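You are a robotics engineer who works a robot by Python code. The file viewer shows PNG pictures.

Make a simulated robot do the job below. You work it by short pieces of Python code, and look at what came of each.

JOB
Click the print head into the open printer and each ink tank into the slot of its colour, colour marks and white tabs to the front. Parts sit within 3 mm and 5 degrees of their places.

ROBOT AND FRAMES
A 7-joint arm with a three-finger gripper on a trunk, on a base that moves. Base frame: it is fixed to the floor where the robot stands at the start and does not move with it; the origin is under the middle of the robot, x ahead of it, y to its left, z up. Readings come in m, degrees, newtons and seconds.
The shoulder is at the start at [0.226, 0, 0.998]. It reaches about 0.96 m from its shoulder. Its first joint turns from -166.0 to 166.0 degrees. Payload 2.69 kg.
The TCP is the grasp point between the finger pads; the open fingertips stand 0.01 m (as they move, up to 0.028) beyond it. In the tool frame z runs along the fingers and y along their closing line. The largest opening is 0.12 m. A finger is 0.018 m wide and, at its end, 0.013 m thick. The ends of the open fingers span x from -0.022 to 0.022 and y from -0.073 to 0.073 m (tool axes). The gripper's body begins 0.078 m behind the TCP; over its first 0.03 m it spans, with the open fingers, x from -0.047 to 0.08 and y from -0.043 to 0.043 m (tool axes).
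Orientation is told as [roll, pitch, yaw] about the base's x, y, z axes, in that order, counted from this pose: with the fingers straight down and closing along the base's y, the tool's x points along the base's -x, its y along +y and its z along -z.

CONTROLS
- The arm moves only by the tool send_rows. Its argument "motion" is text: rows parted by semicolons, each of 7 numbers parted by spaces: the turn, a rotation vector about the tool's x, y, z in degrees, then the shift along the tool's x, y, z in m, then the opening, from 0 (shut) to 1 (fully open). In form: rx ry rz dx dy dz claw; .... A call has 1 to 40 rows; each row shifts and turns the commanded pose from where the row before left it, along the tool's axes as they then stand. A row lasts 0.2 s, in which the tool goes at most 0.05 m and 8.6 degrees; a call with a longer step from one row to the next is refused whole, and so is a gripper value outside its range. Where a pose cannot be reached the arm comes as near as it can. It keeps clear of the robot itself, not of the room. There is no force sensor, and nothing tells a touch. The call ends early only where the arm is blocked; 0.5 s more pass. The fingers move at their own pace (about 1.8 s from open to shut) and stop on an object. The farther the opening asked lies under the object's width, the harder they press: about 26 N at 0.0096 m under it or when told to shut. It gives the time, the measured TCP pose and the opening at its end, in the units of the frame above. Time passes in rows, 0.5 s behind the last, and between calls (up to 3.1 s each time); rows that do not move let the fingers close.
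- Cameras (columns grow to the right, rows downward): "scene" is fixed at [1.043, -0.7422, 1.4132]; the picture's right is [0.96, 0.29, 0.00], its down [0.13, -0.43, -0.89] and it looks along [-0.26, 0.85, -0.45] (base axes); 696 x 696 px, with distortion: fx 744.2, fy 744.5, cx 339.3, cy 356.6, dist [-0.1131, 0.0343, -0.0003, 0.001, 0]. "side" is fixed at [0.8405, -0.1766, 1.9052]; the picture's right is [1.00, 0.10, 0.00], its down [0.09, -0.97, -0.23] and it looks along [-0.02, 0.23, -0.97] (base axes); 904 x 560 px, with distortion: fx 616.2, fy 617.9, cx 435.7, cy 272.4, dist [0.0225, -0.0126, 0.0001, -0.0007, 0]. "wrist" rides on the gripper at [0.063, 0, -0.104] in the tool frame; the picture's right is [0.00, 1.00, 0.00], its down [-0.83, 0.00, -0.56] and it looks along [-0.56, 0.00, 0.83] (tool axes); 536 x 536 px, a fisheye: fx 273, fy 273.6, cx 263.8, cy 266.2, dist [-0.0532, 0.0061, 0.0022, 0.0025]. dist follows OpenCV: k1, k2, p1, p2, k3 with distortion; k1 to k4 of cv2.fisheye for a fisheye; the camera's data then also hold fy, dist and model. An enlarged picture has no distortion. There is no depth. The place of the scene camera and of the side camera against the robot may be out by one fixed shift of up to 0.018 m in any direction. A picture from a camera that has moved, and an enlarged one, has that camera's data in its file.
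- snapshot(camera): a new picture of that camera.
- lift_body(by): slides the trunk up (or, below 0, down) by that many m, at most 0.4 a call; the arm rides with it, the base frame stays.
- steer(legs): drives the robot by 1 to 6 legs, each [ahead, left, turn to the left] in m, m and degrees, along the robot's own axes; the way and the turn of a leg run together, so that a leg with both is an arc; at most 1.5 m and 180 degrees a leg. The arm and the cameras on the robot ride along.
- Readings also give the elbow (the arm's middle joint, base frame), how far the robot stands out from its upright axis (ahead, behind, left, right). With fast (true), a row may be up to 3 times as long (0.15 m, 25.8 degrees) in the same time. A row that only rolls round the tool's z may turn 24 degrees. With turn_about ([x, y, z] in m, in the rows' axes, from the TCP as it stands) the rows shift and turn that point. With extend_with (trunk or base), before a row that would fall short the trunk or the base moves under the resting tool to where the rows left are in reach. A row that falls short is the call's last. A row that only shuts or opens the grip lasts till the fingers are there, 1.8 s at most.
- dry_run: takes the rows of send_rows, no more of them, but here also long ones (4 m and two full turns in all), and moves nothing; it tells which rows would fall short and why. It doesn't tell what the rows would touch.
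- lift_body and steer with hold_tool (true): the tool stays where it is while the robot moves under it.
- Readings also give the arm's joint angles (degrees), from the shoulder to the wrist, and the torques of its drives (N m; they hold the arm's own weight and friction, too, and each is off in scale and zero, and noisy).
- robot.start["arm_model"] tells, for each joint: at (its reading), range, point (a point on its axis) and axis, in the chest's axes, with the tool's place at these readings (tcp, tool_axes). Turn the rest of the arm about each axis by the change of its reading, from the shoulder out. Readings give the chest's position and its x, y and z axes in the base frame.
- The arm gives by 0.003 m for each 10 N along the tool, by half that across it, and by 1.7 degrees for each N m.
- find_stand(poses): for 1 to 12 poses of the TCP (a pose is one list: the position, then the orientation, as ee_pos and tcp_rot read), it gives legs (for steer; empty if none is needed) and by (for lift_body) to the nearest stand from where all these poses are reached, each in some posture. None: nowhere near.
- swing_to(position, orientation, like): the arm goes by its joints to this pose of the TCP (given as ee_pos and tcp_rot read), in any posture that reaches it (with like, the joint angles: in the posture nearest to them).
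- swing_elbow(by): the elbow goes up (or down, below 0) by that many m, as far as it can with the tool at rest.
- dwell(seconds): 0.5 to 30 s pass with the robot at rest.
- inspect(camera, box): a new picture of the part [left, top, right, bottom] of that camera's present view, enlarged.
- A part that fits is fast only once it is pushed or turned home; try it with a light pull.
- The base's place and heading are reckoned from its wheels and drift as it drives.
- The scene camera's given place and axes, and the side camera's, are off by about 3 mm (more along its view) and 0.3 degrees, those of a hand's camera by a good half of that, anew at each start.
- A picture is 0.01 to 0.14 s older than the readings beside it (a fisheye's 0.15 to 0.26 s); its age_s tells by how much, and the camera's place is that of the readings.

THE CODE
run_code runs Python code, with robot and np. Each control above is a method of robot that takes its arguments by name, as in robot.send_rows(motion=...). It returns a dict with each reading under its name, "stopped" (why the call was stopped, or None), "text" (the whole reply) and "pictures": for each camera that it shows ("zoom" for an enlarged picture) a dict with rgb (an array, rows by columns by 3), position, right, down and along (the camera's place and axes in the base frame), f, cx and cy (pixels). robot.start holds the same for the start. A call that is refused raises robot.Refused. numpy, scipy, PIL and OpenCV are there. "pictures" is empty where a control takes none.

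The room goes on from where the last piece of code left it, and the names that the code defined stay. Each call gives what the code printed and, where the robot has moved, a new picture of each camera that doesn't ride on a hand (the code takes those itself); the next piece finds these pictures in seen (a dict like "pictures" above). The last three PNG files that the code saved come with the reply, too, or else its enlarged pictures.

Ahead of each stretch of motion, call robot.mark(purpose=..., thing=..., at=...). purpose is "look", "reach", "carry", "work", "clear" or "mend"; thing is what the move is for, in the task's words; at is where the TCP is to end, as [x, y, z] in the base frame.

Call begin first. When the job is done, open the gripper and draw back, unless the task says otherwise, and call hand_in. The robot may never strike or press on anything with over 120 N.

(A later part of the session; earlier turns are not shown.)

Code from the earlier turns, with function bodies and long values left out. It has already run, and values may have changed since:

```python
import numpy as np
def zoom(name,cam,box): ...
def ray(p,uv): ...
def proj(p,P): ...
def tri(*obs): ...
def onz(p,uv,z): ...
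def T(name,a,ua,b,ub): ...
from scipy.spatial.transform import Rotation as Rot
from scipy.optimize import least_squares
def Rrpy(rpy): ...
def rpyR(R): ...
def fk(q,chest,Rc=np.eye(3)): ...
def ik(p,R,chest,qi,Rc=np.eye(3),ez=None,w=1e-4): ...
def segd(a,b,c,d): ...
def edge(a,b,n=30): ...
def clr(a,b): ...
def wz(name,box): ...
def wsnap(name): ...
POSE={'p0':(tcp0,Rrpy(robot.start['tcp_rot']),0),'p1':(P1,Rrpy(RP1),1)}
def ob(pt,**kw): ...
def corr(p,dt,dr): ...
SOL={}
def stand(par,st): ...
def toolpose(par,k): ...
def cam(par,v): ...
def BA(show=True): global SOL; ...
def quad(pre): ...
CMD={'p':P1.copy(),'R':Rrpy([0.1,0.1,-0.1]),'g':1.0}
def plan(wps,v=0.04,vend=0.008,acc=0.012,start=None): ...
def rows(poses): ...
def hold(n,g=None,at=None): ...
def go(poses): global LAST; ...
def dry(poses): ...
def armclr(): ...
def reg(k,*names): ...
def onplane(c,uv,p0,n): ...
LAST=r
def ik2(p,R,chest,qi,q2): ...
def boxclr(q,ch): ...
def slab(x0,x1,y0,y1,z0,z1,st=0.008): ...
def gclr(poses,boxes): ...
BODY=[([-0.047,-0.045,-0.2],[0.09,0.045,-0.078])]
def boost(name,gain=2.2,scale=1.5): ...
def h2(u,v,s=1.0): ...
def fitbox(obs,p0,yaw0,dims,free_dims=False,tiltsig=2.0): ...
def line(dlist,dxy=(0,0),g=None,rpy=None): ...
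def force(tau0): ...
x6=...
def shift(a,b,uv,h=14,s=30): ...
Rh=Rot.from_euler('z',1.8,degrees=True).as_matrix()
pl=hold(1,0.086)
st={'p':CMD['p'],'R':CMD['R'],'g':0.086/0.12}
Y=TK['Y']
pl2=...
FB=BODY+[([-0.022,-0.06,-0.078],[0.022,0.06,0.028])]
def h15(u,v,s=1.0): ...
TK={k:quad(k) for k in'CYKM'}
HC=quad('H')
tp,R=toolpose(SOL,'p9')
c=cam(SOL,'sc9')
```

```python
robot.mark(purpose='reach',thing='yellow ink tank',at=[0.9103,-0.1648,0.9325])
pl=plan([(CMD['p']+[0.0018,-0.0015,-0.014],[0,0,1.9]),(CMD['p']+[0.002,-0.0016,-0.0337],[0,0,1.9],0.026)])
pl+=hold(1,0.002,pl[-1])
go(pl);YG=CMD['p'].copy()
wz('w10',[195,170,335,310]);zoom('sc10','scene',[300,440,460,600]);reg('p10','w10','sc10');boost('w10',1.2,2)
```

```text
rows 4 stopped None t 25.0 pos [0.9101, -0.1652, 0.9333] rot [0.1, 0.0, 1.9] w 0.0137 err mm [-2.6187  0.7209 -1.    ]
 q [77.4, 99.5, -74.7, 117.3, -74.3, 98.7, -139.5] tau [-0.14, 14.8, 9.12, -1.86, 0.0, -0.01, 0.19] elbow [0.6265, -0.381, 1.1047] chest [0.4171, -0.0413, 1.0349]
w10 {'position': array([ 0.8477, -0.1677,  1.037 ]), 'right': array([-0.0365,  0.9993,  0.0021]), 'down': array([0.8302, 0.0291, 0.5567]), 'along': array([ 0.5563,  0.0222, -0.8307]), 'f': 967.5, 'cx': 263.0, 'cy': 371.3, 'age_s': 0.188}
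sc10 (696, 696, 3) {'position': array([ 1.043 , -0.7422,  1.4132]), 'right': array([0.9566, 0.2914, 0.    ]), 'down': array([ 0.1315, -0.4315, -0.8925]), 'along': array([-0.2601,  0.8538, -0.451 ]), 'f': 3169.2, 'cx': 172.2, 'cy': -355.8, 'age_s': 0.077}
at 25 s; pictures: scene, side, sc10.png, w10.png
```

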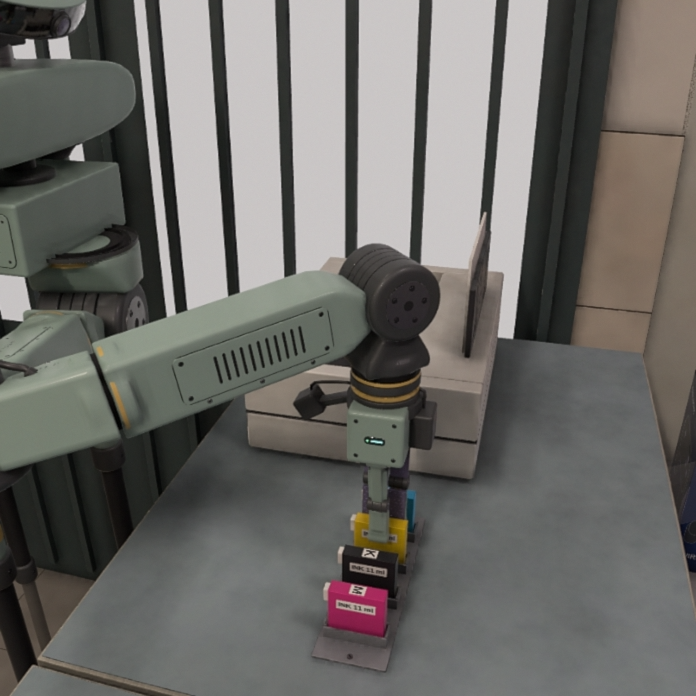

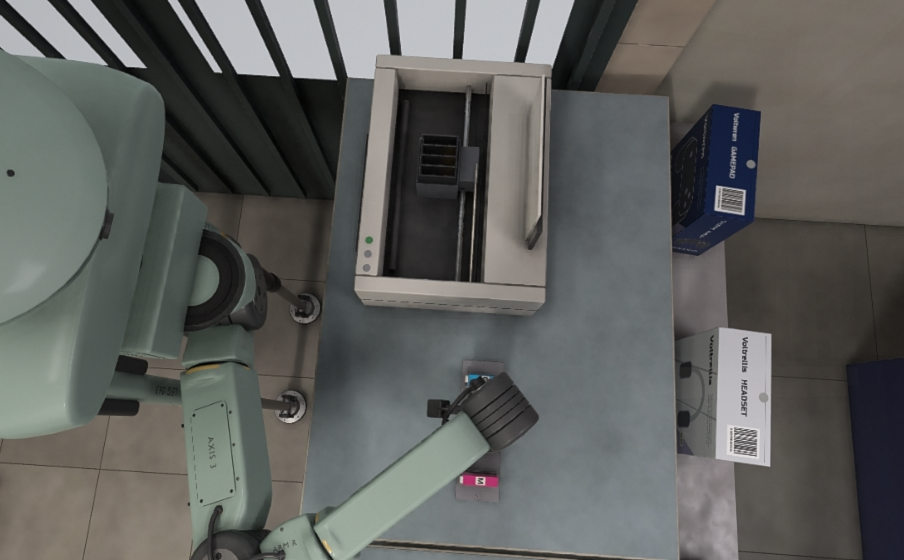

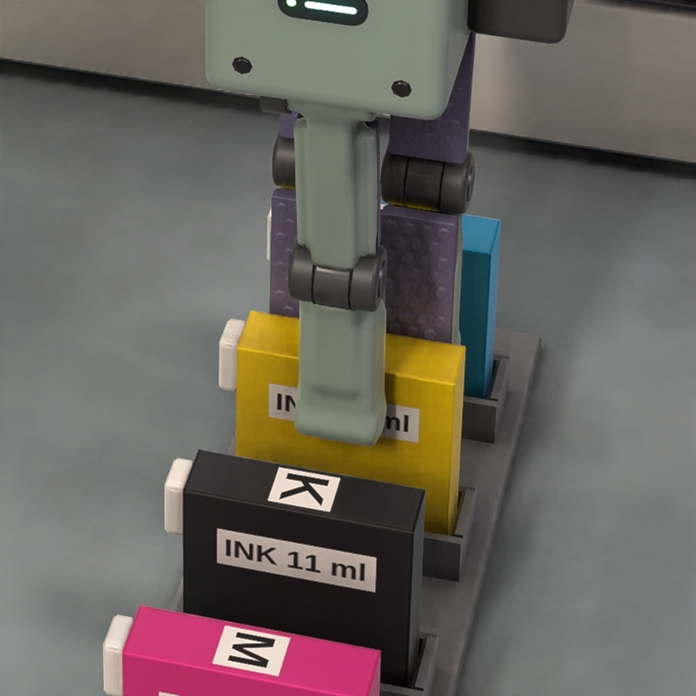

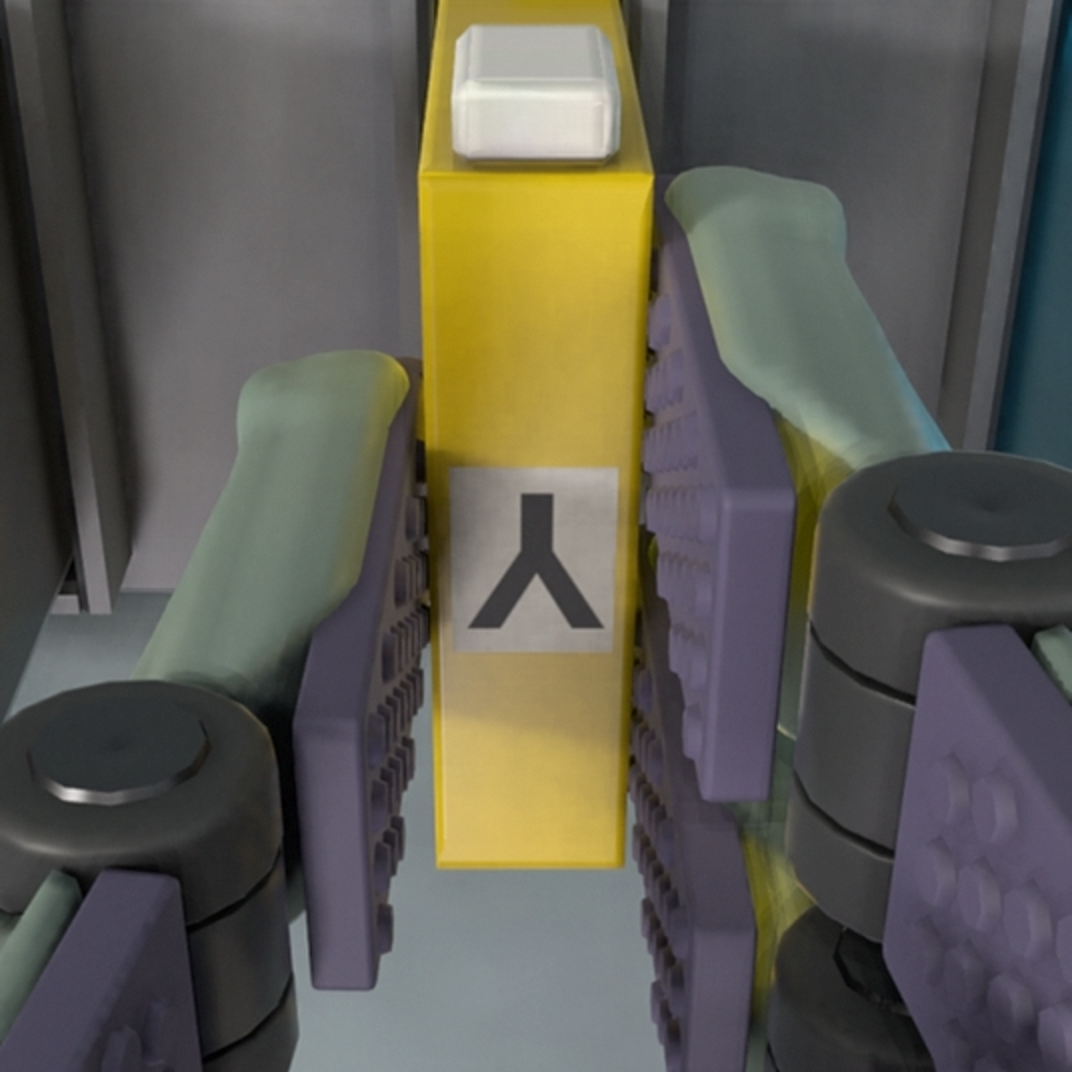

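```python
Rh=Rot.from_euler('z',1.78,degrees=True).as_matrix()
SLOT={k:HC+Rh@[0,y,0] for k,y in zip('YMCK',(-0.0258,-0.0086,0.0086,0.0258))};print(SLOT)
TB=BODY+[([-0.022,-0.03,-0.078],[0.022,0.03,0.028]),([-0.026,-0.007,0],[0.03,0.007,0.071])]
S_=SLOT['Y'];g=CMD['p']
robot.mark(purpose='carry',thing='yellow ink tank',at=[S_[0],S_[1],1.04])
pl=plan([([g[0],g[1],g[2]+0.035],[0,0,1.9]),([0.906,-0.153,1.025],),([0.872,-0.05,1.085],),([0.822,0.10,1.098],),([S_[0]+0.0009,S_[1]-0.0011,1.083],[0,0,1.78])],v=0.045)
print(gclr(pl,TB));dry(pl)
go(pl);TAU_FREE=np.array(LAST['joint torques'])
wz('w11',[205,140,345,280]);zoom('sc11','scene',[315,235,431,351]);reg('p11','w11','sc11');boost('w11',1.6,2);boost('sc11',2,2)
```

```text
{'Y': array([0.8041, 0.1911, 1.0021]), 'M': array([0.8036, 0.2083, 1.0021]), 'C': array([0.8031, 0.2255, 1.0021]), 'K': array([0.8025, 0.2427, 1.0021])}
[120. 130. 125. 108.  86.  60.  34.  34.  41.  52.  56.  58.  59.  57.  55.]
15 every row is in reach
rows 15 stopped None t 28.4 pos [0.8027, 0.1915, 1.0804] rot [0.1, -0.1, 1.8] w 0.0137 err mm [-2.33    1.5176 -2.6   ]
 q [26.8, 117.2, -61.4, 111.3, -53.6, 103.3, -86.0] tau [0.27, 12.0, 8.02, -4.28, -0.11, -0.02, 0.23] elbow [0.8087, -0.1514, 1.211] chest [0.4158, -0.0412, 1.0343]
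w11 {'position': array([0.7393, 0.1886, 1.1841]), 'right': array([-0.0365,  0.9993,  0.0016]), 'down': array([0.8289, 0.0294, 0.5587]), 'along': array([ 0.5583,  0.0217, -0.8294]), 'f': 926.8, 'cx': 222.5, 'cy': 486.6, 'age_s': 0.215}
sc11 (696, 696, 3) {'position': array([ 1.043 , -0.7422,  1.4132]), 'right': array([0.9566, 0.2914, 0.    ]), 'down': array([ 0.1315, -0.4315, -0.8925]), 'along': array([-0.2601,  0.8538, -0.451 ]), 'f': 4445.4, 'cx': 145.7, 'cy': 729.3, 'age_s': 0.072}
at 28 s; pictures: scene, side, w11.png, sc11.png
```

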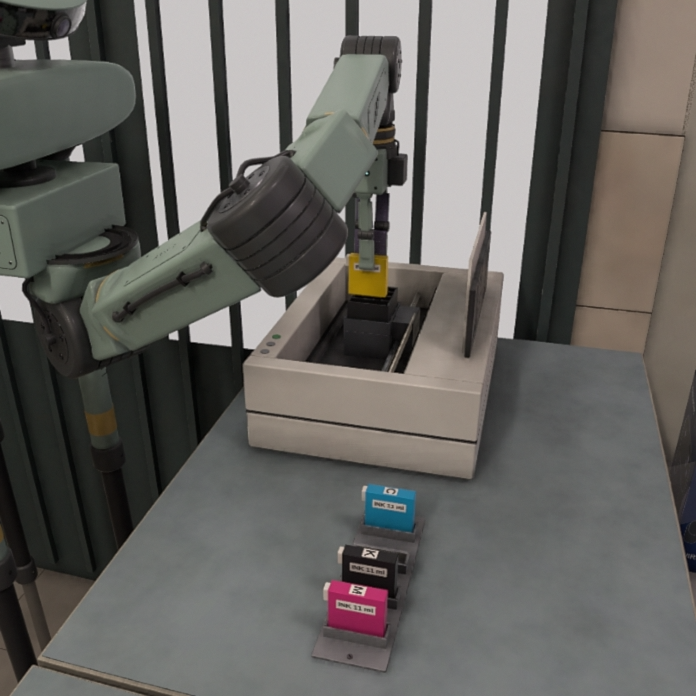

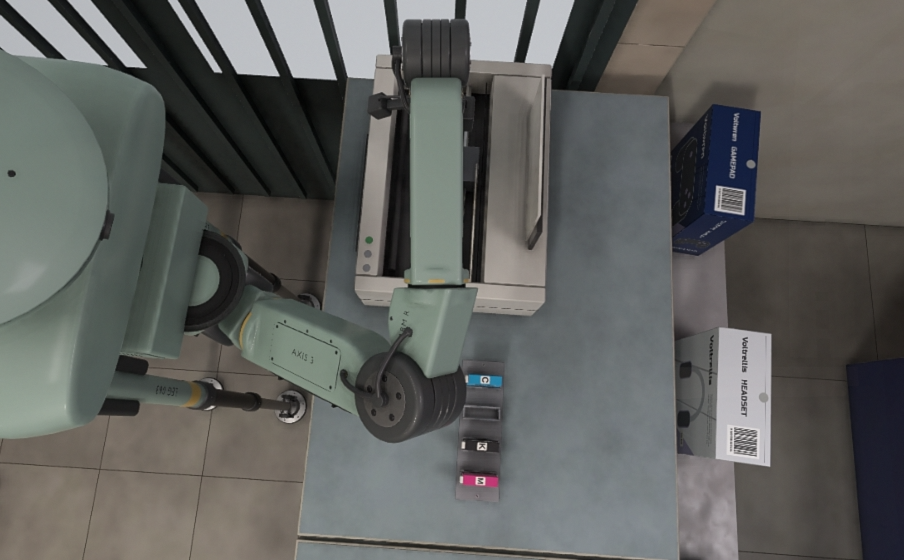

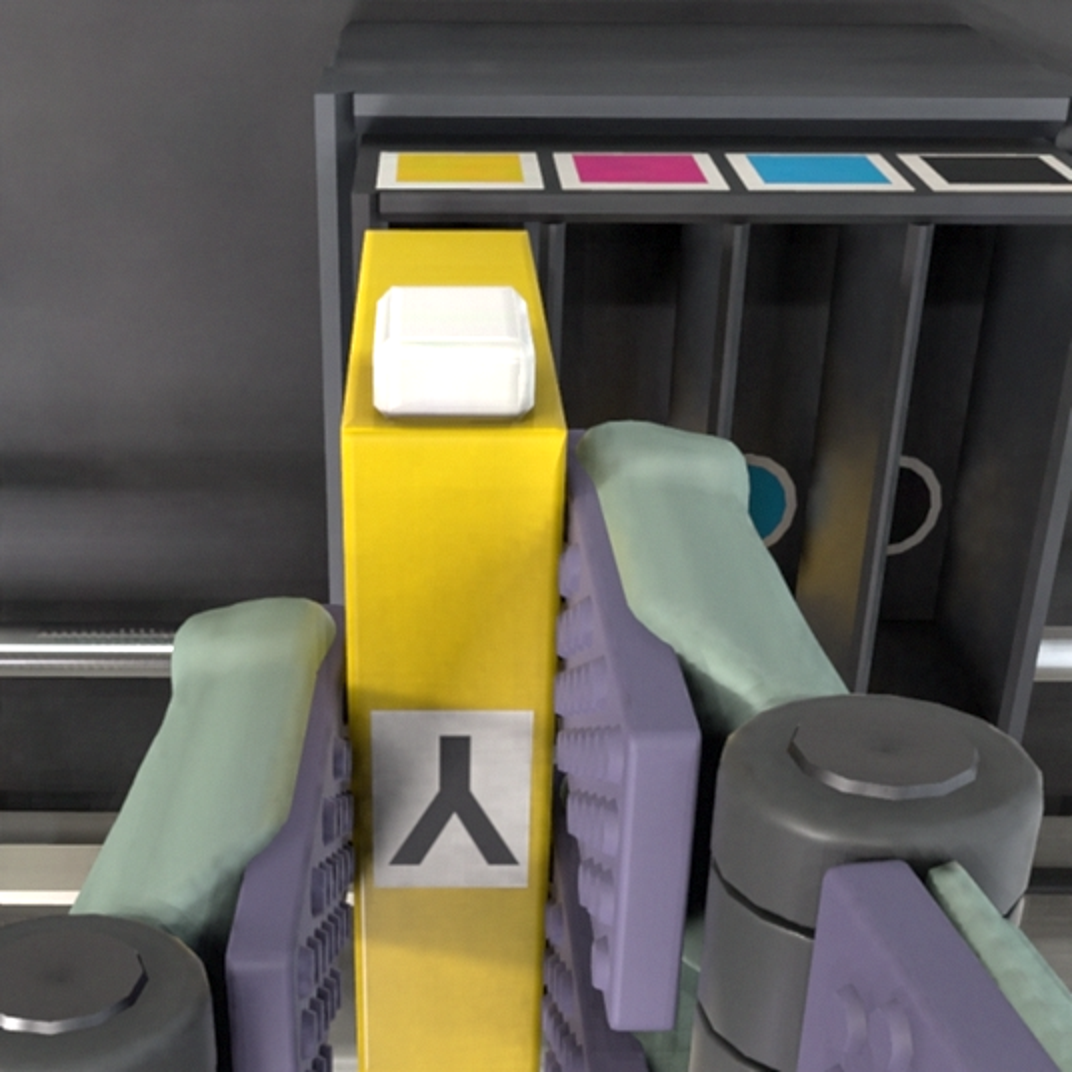

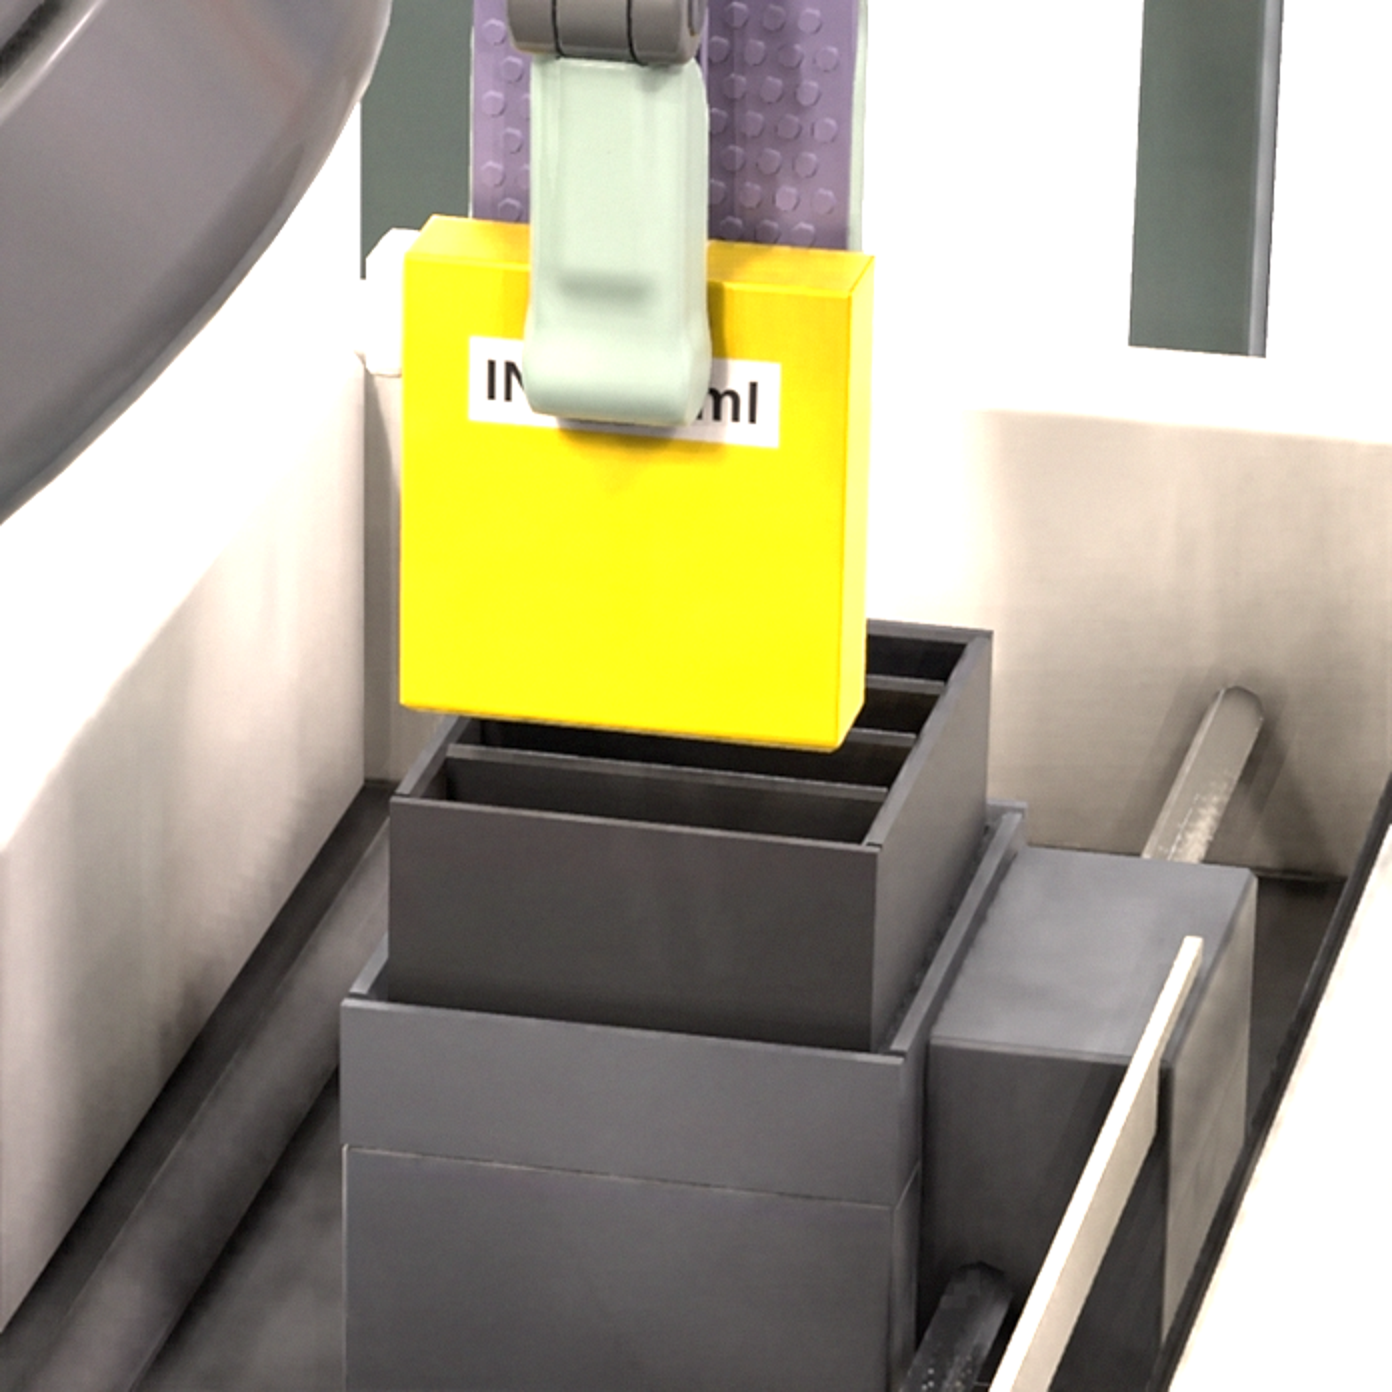

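```python
# head model points (head frame: origin top centre) from the close view w6
c6=cam(SOL,'w6');R6=Rot.from_euler('xyz',x6[3:6],degrees=True).as_matrix()
HM={}
for n,uv in dict(Y0=(93,304),Y1=(299,304),M0=(317,304),M1=(523,304),C0=(542,304),C1=(747,305),K0=(766,305),K1=(972,306)).items():
    HM[n]=R6.T@(onplane(c6,h2(*uv)[:2],x6[:3]+R6@[-0.029,0,0],R6[:,0])-x6[:3])
for n,uv in dict(D1=(309,345),D2=(533,346),D3=(755,347)).items():
    HM[n]=R6.T@(onplane(c6,h2(*uv)[:2],x6[:3],R6[:,2])-x6[:3])
for n,s in dict(nf=(-1,-1),ff=(-1,1),nb=(1,-1),fb=(1,1)).items():HM[n]=np.array([s[0]*0.0289,s[1]*0.0356,0])
for n in HM:print(n,HM[n]*1000)
TD=np.array([0.052,0.014,0.055])
def fittank(k,wv,sv,hw,hs,tw,ts,slot,free=False):
    tp0,Rt0=toolpose(SOL,k) if 'pose_'+k in SOL else POSE[k][:2]
    def f(x):
        par=dict(SOL);par['pose_'+k]=x[:6];cw=cam(par,wv);cs=dict(cam(par,sv));cs['cx']+=x[15];cs['cy']+=x[16];e=[]
        for c,o in((cw,hw),(cs,hs)):
            for n,uv in o.items():e+=list((proj(c,HC+Rh@HM[n])[0]-h2(*uv)[:2])/0.7)
        R=Rot.from_euler('xyz',x[9:12],degrees=True).as_matrix();d=x[12:15]
        for c,o in((cw,tw),(cs,ts)):
            for kk,uv in o.items():e+=list((proj(c,x[6:9]+R@(np.array([kk[0]/2,kk[1]/2,-kk[2]])*d))[0]-h2(*uv)[:2])/0.7)
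        return e+list(x[:3]/0.001)+list(x[3:6]/0.003)+list((d-TD)/(np.array([.0003,.0003,.003]) if free else 2e-5))+list((x[9:12]-[0,0,1.8])/1.0)+list(x[15:17]/2)
    s=least_squares(f,np.r_[np.zeros(6),tp0-[0,0,0.014],0,0,1.8,TD,0,0],x_scale=[.001]*9+[.5]*3+[.001]*3+[1,1]);x=s.x
    R=Rot.from_euler('xyz',x[9:12],degrees=True).as_matrix();b=x[6:9]-R[:,2]*x[14]
    n=2*(len(hw)+len(hs)+len(tw)+len(ts))
    print('res max',np.abs(s.fun[:n]).max().round(1),'pose corr',x[:6]*1000,'dims',x[12:15],'rpy',x[9:12])
    print('top-slot mm',(x[6:9]-SLOT[slot])*1000,'bottom-slot mm',(b-SLOT[slot])*1000)
    return x,b-SLOT[slot]
x,dB=fittank('p11','w11','sc11',dict(Y0=(376,189),Y1=(544,190),M0=(562,190),M1=(729,191),C0=(747,191),C1=(914,192),K0=(932,192),D1=(554,223),D2=(739,224),D3=(922,225),nf=(354,193)),
 dict(nf=(390,800),nb=(877,854),fb=(993,631)),
 {(-1,-1,0):(342,430),(-1,1,0):(567,432),(-1,-1,1):(365,230),(-1,1,1):(527,231)},
 {(-1,-1,0):(405,253),(1,-1,0):(851,294),(1,1,0):(875,256),(-1,1,0):(436,214),(-1,-1,1):(401,707),(1,-1,1):(836,752),(1,1,1):(864,707)},'Y',True)
```

```text
Y0 [-29.     -34.1198  -1.5742]
Y1 [-29.     -18.2962  -1.806 ]
M0 [-29.     -16.9119  -1.8263]
M1 [-29.      -1.0504  -2.0587]
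C0 [-29.       0.4143  -2.0802]
C1 [-29.      16.2067  -2.0615]
K0 [-29.      17.6722  -2.0829]
K1 [-29.      33.5173  -2.0654]
D1 [-26.3987 -17.4994   0.    ]
D2 [-26.4019  -0.2598   0.    ]
D3 [-26.4044  16.8013  -0.    ]
nf [-28.9 -35.6   0. ]
ff [-28.9  35.6   0. ]
nb [ 28.9 -35.6   0. ]
fb [28.9 35.6  0. ]
res max 2.5 pose corr [-0.0293 -1.9911  1.9792 -0.96    1.8165  3.1918] dims [0.0517 0.014  0.055 ] rpy [-0.6352  0.2319  1.4061]
top-slot mm [-1.9702 -1.1613 66.5478] bottom-slot mm [-2.1779 -1.7765 11.5327]
at 28 s; pictures: none, as the robot has not moved
```

```python
robot.mark(purpose='work',thing='yellow ink tank',at=[0.8041,0.1911,1.039])
ZH=CMD['p'][2]
go(line([-3,-5,-5,-4],(2.3,1.5),rpy=[0.2,0,2.0]));F=force(TAU_FREE)
if F[2]>-6:
    go(line([-7,-7,-6,-5,-3,-2,-2]));F=force(TAU_FREE)
print('commanded down',(ZH-CMD['p'][2])*1000)
wz('w12',[205,140,345,280]);zoom('sc12','scene',[315,245,431,361]);reg('p12','w12','sc12');boost('w12',1.6,2);boost('sc12',1.5,2)
```

```text
rows 4 stopped None t 29.6 pos [0.8054, 0.192, 1.0636] rot [-0.1, 0.1, 1.8] w 0.0137 err mm [-1.93    0.5176 -2.4   ]
 q [26.8, 115.9, -63.1, 112.7, -55.0, 102.1, -85.9] tau [0.22, 11.64, 7.57, -4.85, -0.6, -0.56, 0.12] elbow [0.8114, -0.1538, 1.2051] chest [0.4157, -0.0413, 1.0342]
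force by tool N [ 2.4  2.3 -1.4]
rows 7 stopped None t 31.1 pos [0.805, 0.1916, 1.0379] rot [0.0, -0.1, 1.9] w 0.0137 err mm [-2.33    0.1176  3.9   ]
 q [27.0, 114.1, -65.1, 115.8, -57.2, 99.8, -85.0] tau [-0.77, 9.22, 3.36, -2.09, -0.64, -1.28, 0.15] elbow [0.8192, -0.1612, 1.1962] chest [0.4153, -0.0422, 1.0341]
force by tool N [  1.8   5.3 -16.8]
commanded down 48.99999999999927
w12 {'position': array([0.7416, 0.1881, 1.1429]), 'right': array([-0.0388,  0.9993, -0.0011]), 'down': array([0.8304, 0.0329, 0.5561]), 'along': array([ 0.5558,  0.0206, -0.831 ]), 'f': 926.8, 'cx': 222.5, 'cy': 486.6, 'age_s': 0.211}
sc12 (696, 696, 3) {'position': array([ 1.043 , -0.7422,  1.4132]), 'right': array([0.9566, 0.2914, 0.    ]), 'down': array([ 0.1315, -0.4315, -0.8925]), 'along': array([-0.2601,  0.8538, -0.451 ]), 'f': 4448.7, 'cx': 145.8, 'cy': 669.5, 'age_s': 0.1}
at 31 s; pictures: scene, side, w12.png, sc12.png
```

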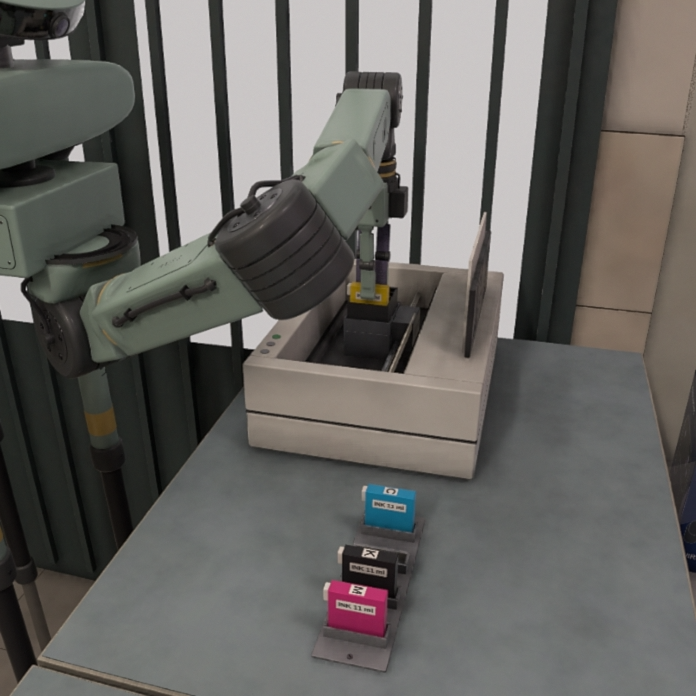

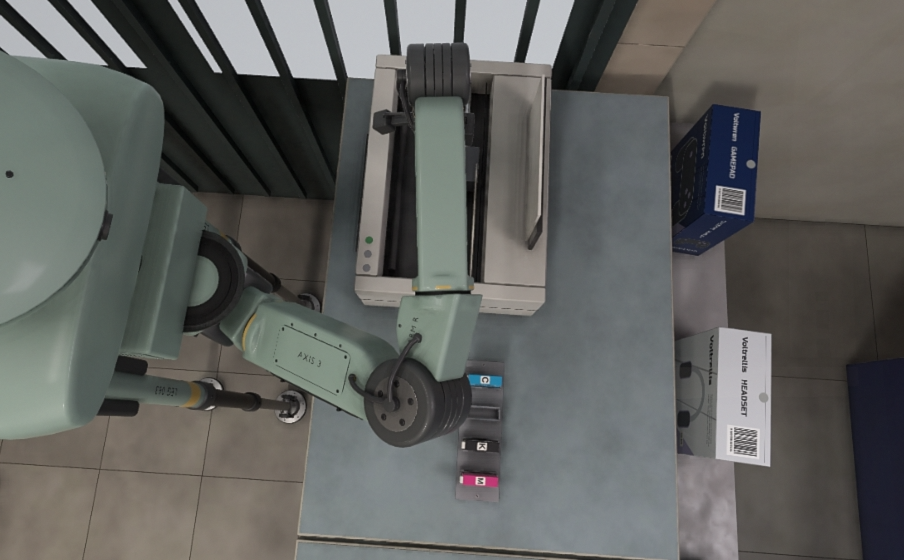

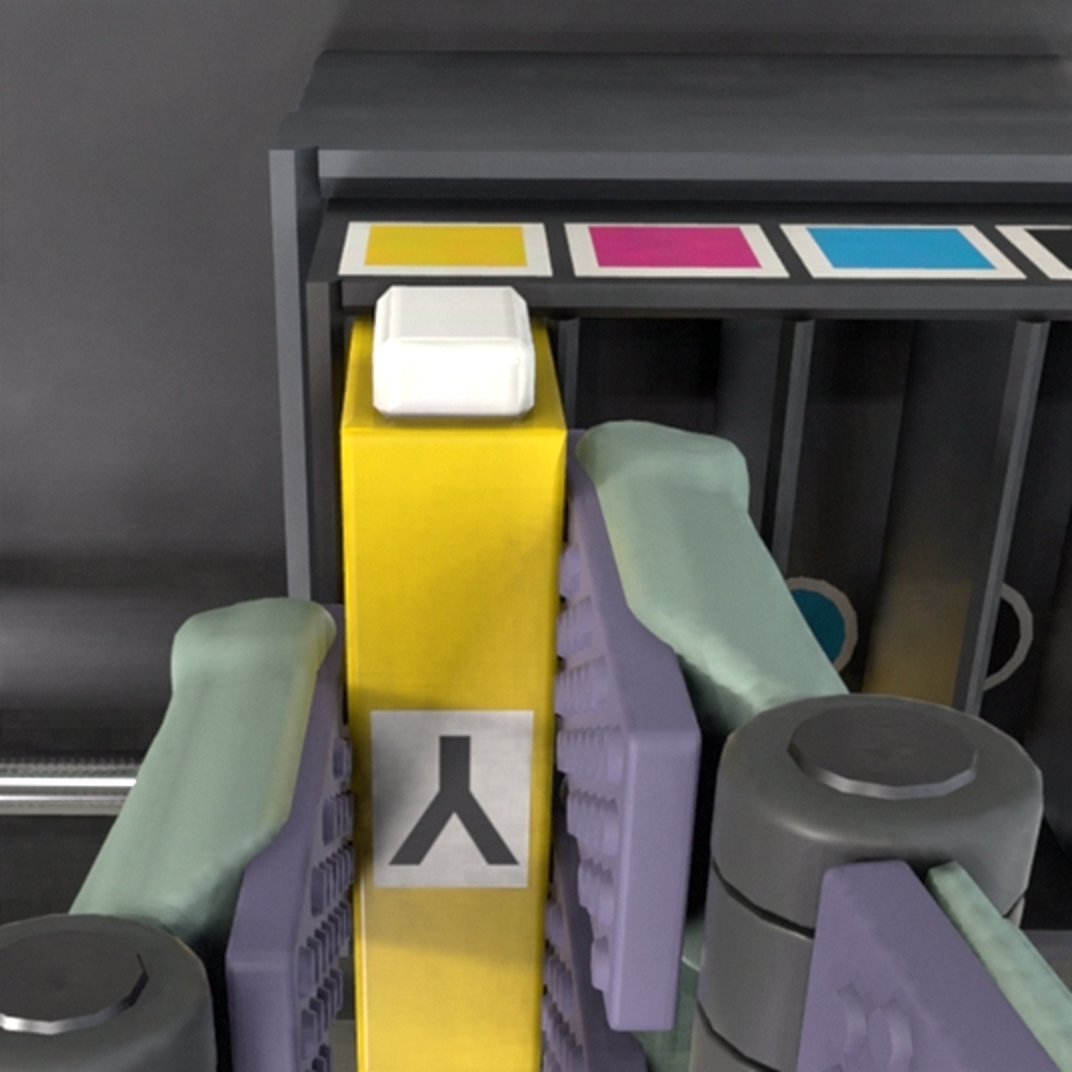

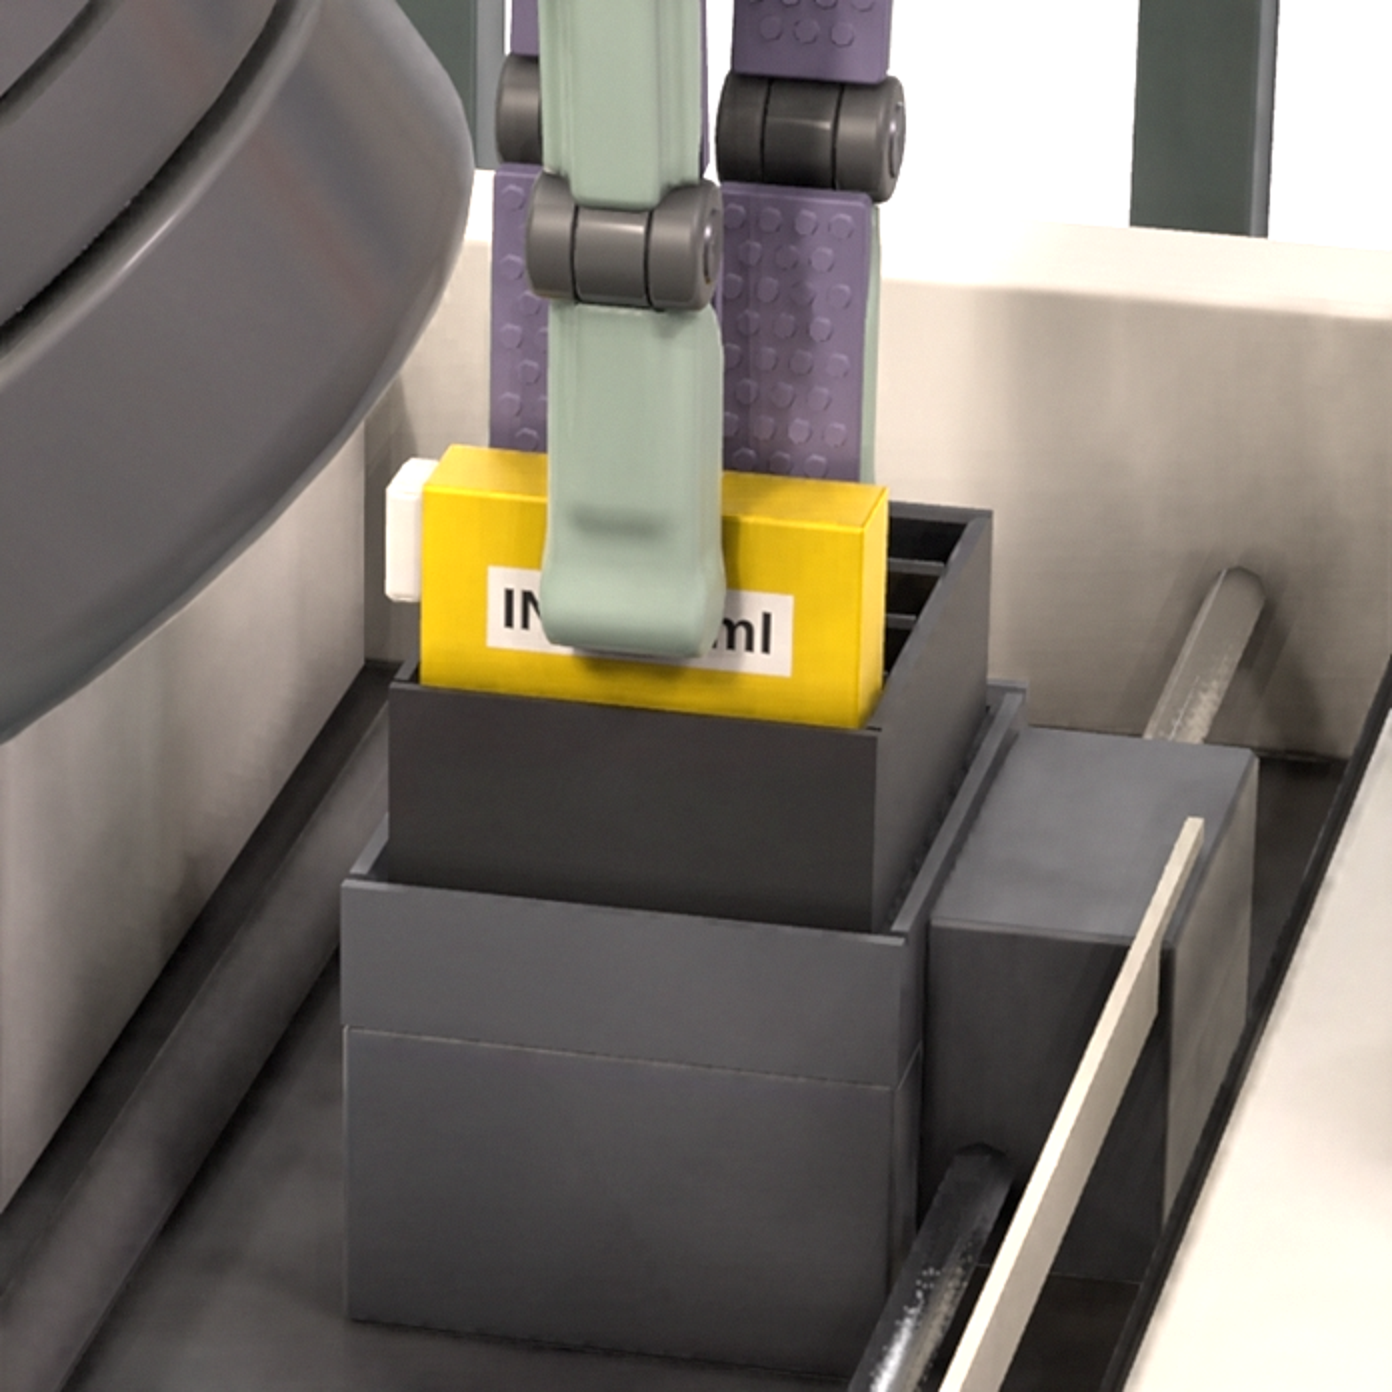

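```python
TD=np.array([0.0518,0.014,0.055])
x,dB=fittank('p12','w12','sc12',dict(Y0=(338,275),Y1=(552,276),M0=(575,276),M1=(789,277),C0=(812,278),C1=(1026,279),D1=(570,319),D2=(804,320),D3=(1035,321)),
 dict(nf=(390,685),nb=(877,737),fb=(992,511)),
 {(-1,-1,0):(342,430),(-1,1,0):(567,432)},
 {(-1,-1,0):(423,486),(1,-1,0):(864,528),(1,1,0):(888,488),(-1,1,0):(452,446)},'Y')
```

```text
res max 2.9 pose corr [-0.2409 -0.9681  2.0193  0.9784  1.1861  1.3668] dims [0.0518 0.014  0.055 ] rpy [-0.9818  0.0858  1.6065]
top-slot mm [ 0.2463  0.0677 23.9162] bottom-slot mm [  0.1905  -0.8766 -31.0757]
at 31 s; pictures: none, as the robot has not moved
```

```python
go(line([-2,-1.5]));force(TAU_FREE)
zoom('sc13','scene',[315,245,431,361]);wz('w13',[205,140,345,280])
print('tank px',shift('sc12','sc13',(432,262)),shift('sc12','sc13',(211,245)),'head',shift('sc12','sc13',(438,368)))
print('in hand',shift('w12','w13',(226,400),30))
go(line([5,5,2.5]));force(TAU_FREE)
zoom('sc14','scene',[315,245,431,361]);wz('w14',[205,140,345,280])
print('tank px',shift('sc13','sc14',(432,262)),shift('sc13','sc14',(211,245)),'head',shift('sc13','sc14',(438,368)))
boost('sc14',1.5,1.5)
```

```text
rows 2 stopped None t 31.8 pos [0.805, 0.1917, 1.0377] rot [0.0, -0.1, 1.9] w 0.0137 err mm [-2.33    0.2176  7.2   ]
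 q [26.9, 114.0, -65.3, 115.7, -57.3, 99.9, -85.0] tau [-2.16, 8.58, 0.59, -0.9, -0.92, -1.83, 0.23] elbow [0.8195, -0.1609, 1.1962] chest [0.4148, -0.0426, 1.0342]
force by tool N [  2.    9.  -25.8]
sc13 (696, 696, 3) {'position': array([ 1.043 , -0.7422,  1.4132]), 'right': array([0.9566, 0.2914, 0.    ]), 'down': array([ 0.1315, -0.4315, -0.8925]), 'along': array([-0.2601,  0.8538, -0.451 ]), 'f': 4448.7, 'cx': 145.8, 'cy': 669.5, 'age_s': 0.099}
w13 {'position': array([0.7416, 0.1883, 1.1427]), 'right': array([-0.0386,  0.9993, -0.0016]), 'down': array([0.8304, 0.033 , 0.5562]), 'along': array([ 0.5559,  0.0201, -0.831 ]), 'f': 926.8, 'cx': 222.5, 'cy': 486.6, 'age_s': 0.21}
tank px (array([0.0147, 0.4922]), 0.99) (array([-0.0896,  0.8941]), 0.99) head (array([-0.0947,  0.2293]), 0.99)
in hand (array([0.0085, 0.009 ]), 1.0)
rows 3 stopped None t 32.6 pos [0.8053, 0.1919, 1.0383] rot [-0.3, 0.1, 1.8] w 0.0137 err mm [-2.03    0.4176 -4.7   ]
 q [26.9, 114.2, -65.0, 115.5, -56.9, 100.2, -85.1] tau [-0.89, 13.03, 10.44, -6.52, -0.71, -0.74, 0.13] elbow [0.8168, -0.1601, 1.1932] chest [0.4165, -0.0418, 1.0326]
force by tool N [1.7 4.6 6.9]
sc14 (696, 696, 3) {'position': array([ 1.043 , -0.7422,  1.4132]), 'right': array([0.9566, 0.2914, 0.    ]), 'down': array([ 0.1315, -0.4315, -0.8925]), 'along': array([-0.2601,  0.8538, -0.451 ]), 'f': 4448.7, 'cx': 145.8, 'cy': 669.5, 'age_s': 0.098}
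w14 {'position': array([0.742 , 0.189 , 1.1442]), 'right': array([-0.0382,  0.9993, -0.0067]), 'down': array([0.8315, 0.0354, 0.5544]), 'along': array([ 0.5542,  0.0156, -0.8322]), 'f': 926.8, 'cx': 222.5, 'cy': 486.6, 'age_s': 0.208}
tank px (array([ 1.0025, -0.9353]), 0.98) (array([ 0.7326, -2.3241]), 0.98) head (array([ 0.4914, -0.7245]), 0.98)
at 33 s; pictures: scene, side, w13.png, w14.png, sc14.png
```

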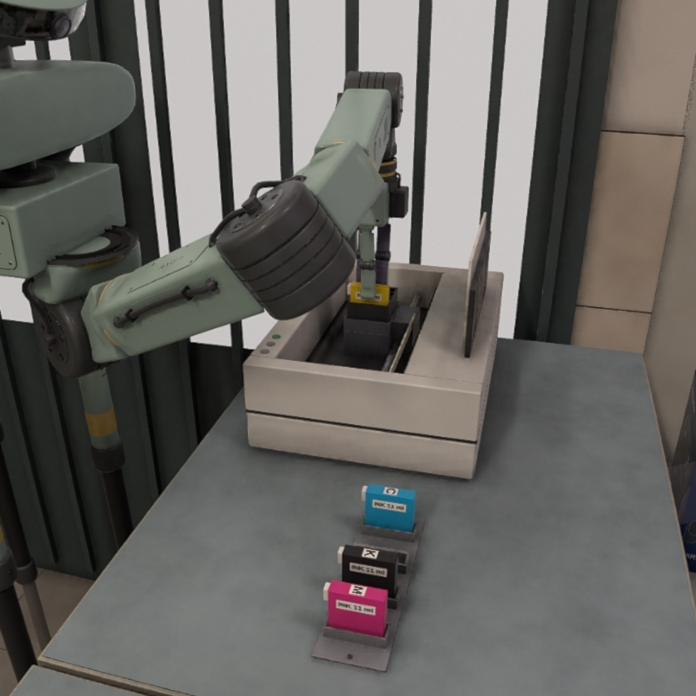

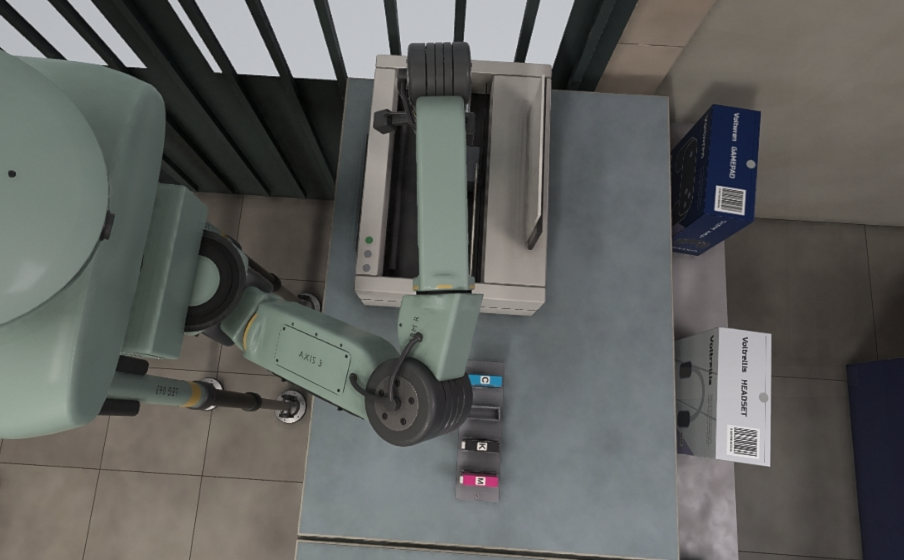

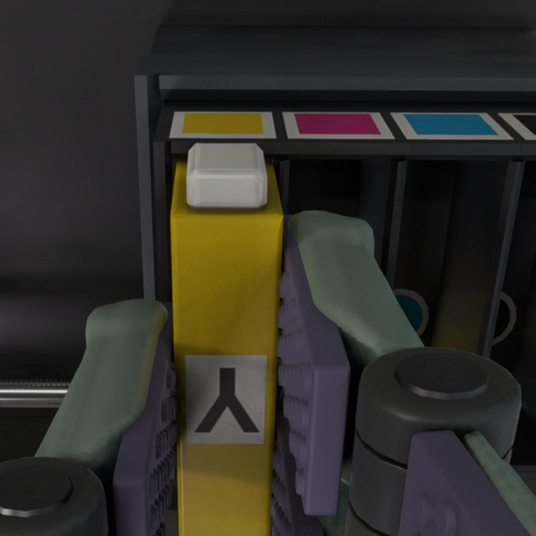

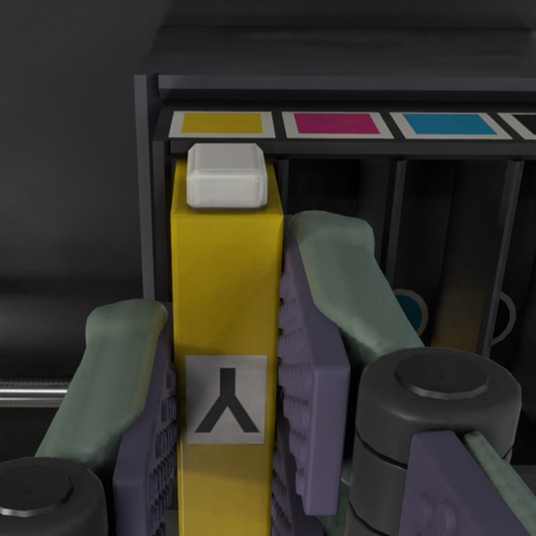

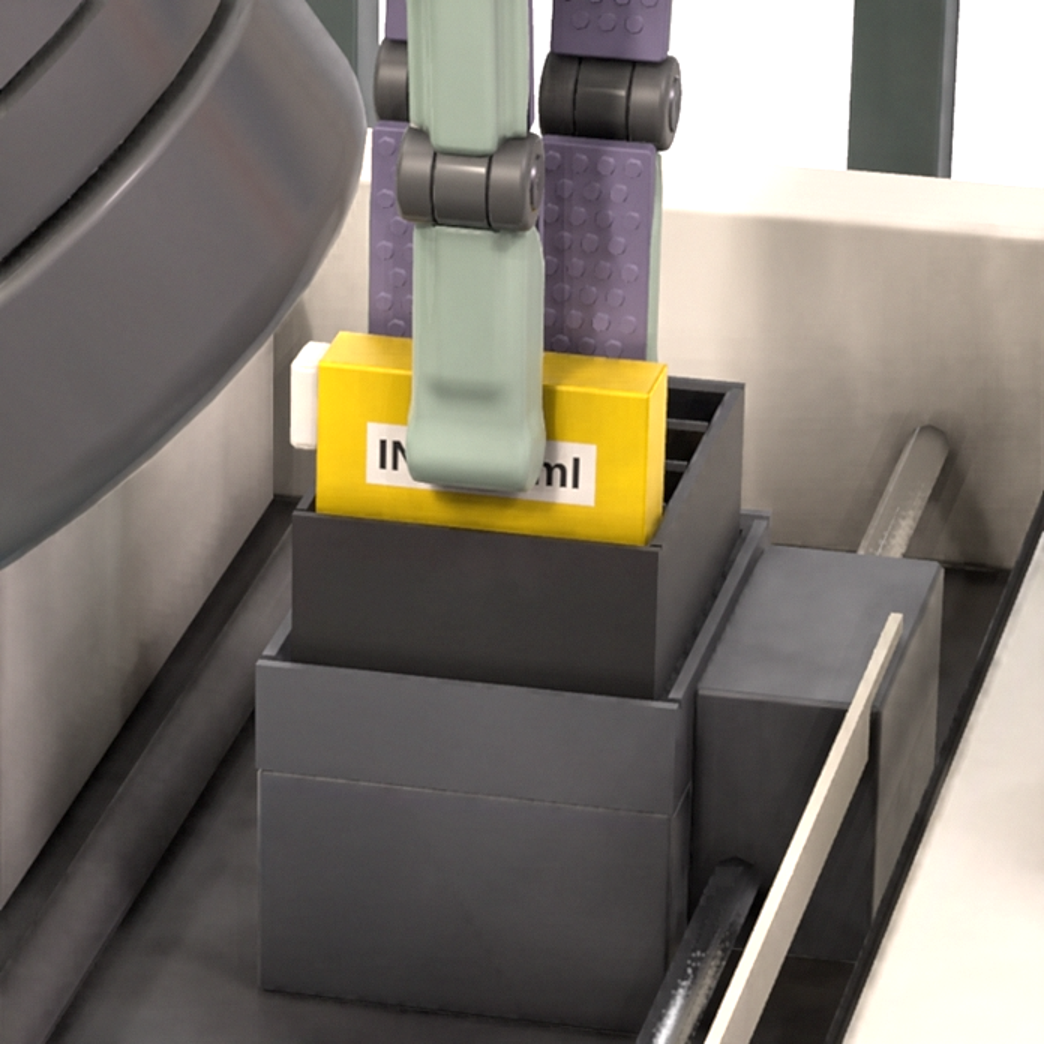

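```python
def fetch(k,name,depth=0.014,zc=1.075):
    G=YG+(TK[k]-TK['Y'])*[1,1,0]+[0,0,0.014-depth];p=CMD['p']
    robot.mark(purpose='reach',thing=name+' ink tank',at=[float(TK[k][0]),float(TK[k][1]),0.9325+0.014-depth])
    pl=plan([([p[0]+0.0003,p[1]-0.002,zc-0.008],[0,0,1.9]),([0.825,0.11,zc],None,0.034),([0.875,-0.04,1.06],),([G[0]-0.004,G[1]+0.022,1.0],),([G[0],G[1],0.962],[0,0,1.9],0.034),(G,[0,0,1.9],0.026)],v=0.045)
    pl+=hold(1,0.002,pl[-1]);return pl
robot.mark(purpose='clear',thing='yellow ink tank',at=[0.8041,0.1911,1.041])
go(hold(1,0.026))
pl=fetch('K','black')
for p,R,g in pl:print(p,round(g*0.12,3))
print(gclr(pl,[([-0.022,-0.032,-0.078],[0.022,0.032,0.028])]+BODY));dry(pl)
```

```text
rows 1 stopped None t 33.4 pos [0.807, 0.1928, 1.0413] rot [0.3, -0.2, 1.9] w 0.0264 err mm [-0.33    1.3176 -1.7   ]
 q [27.1, 114.1, -64.6, 115.5, -57.2, 99.9, -85.1] tau [0.12, 11.72, 8.13, -3.92, -0.03, -0.13, 0.18] elbow [0.8168, -0.1601, 1.1932] chest [0.4164, -0.0418, 1.0331]
[0.8074 0.191  1.0559] 0.027
[0.8098 0.1783 1.0708] 0.031
[0.8168 0.145  1.074 ] 0.033
[0.8266 0.1041 1.075 ] 0.034
[0.8393 0.0638 1.0732] 0.034
[0.8537 0.0241 1.0693] 0.034
[ 0.8677 -0.0156  1.0638] 0.034
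[ 0.8792 -0.0559  1.0572] 0.034
[ 0.8891 -0.0959  1.0475] 0.034
[ 0.898  -0.1351  1.034 ] 0.034
[ 0.9055 -0.1701  1.017 ] 0.034
[ 0.9108 -0.1965  0.9975] 0.034
[ 0.9136 -0.2122  0.976 ] 0.034
[ 0.9143 -0.2159  0.9561] 0.033
[ 0.9143 -0.2159  0.942 ] 0.029
[ 0.9143 -0.2159  0.9343] 0.026
[ 0.9143 -0.2159  0.9343] 0.002
[ 68.  76.  74.  69.  57.  53.  48.  45.  66.  99. 132. 159. 174. 171. 167. 166. 166.]
17 every row is in reach
at 33 s; pictures: scene, side
```

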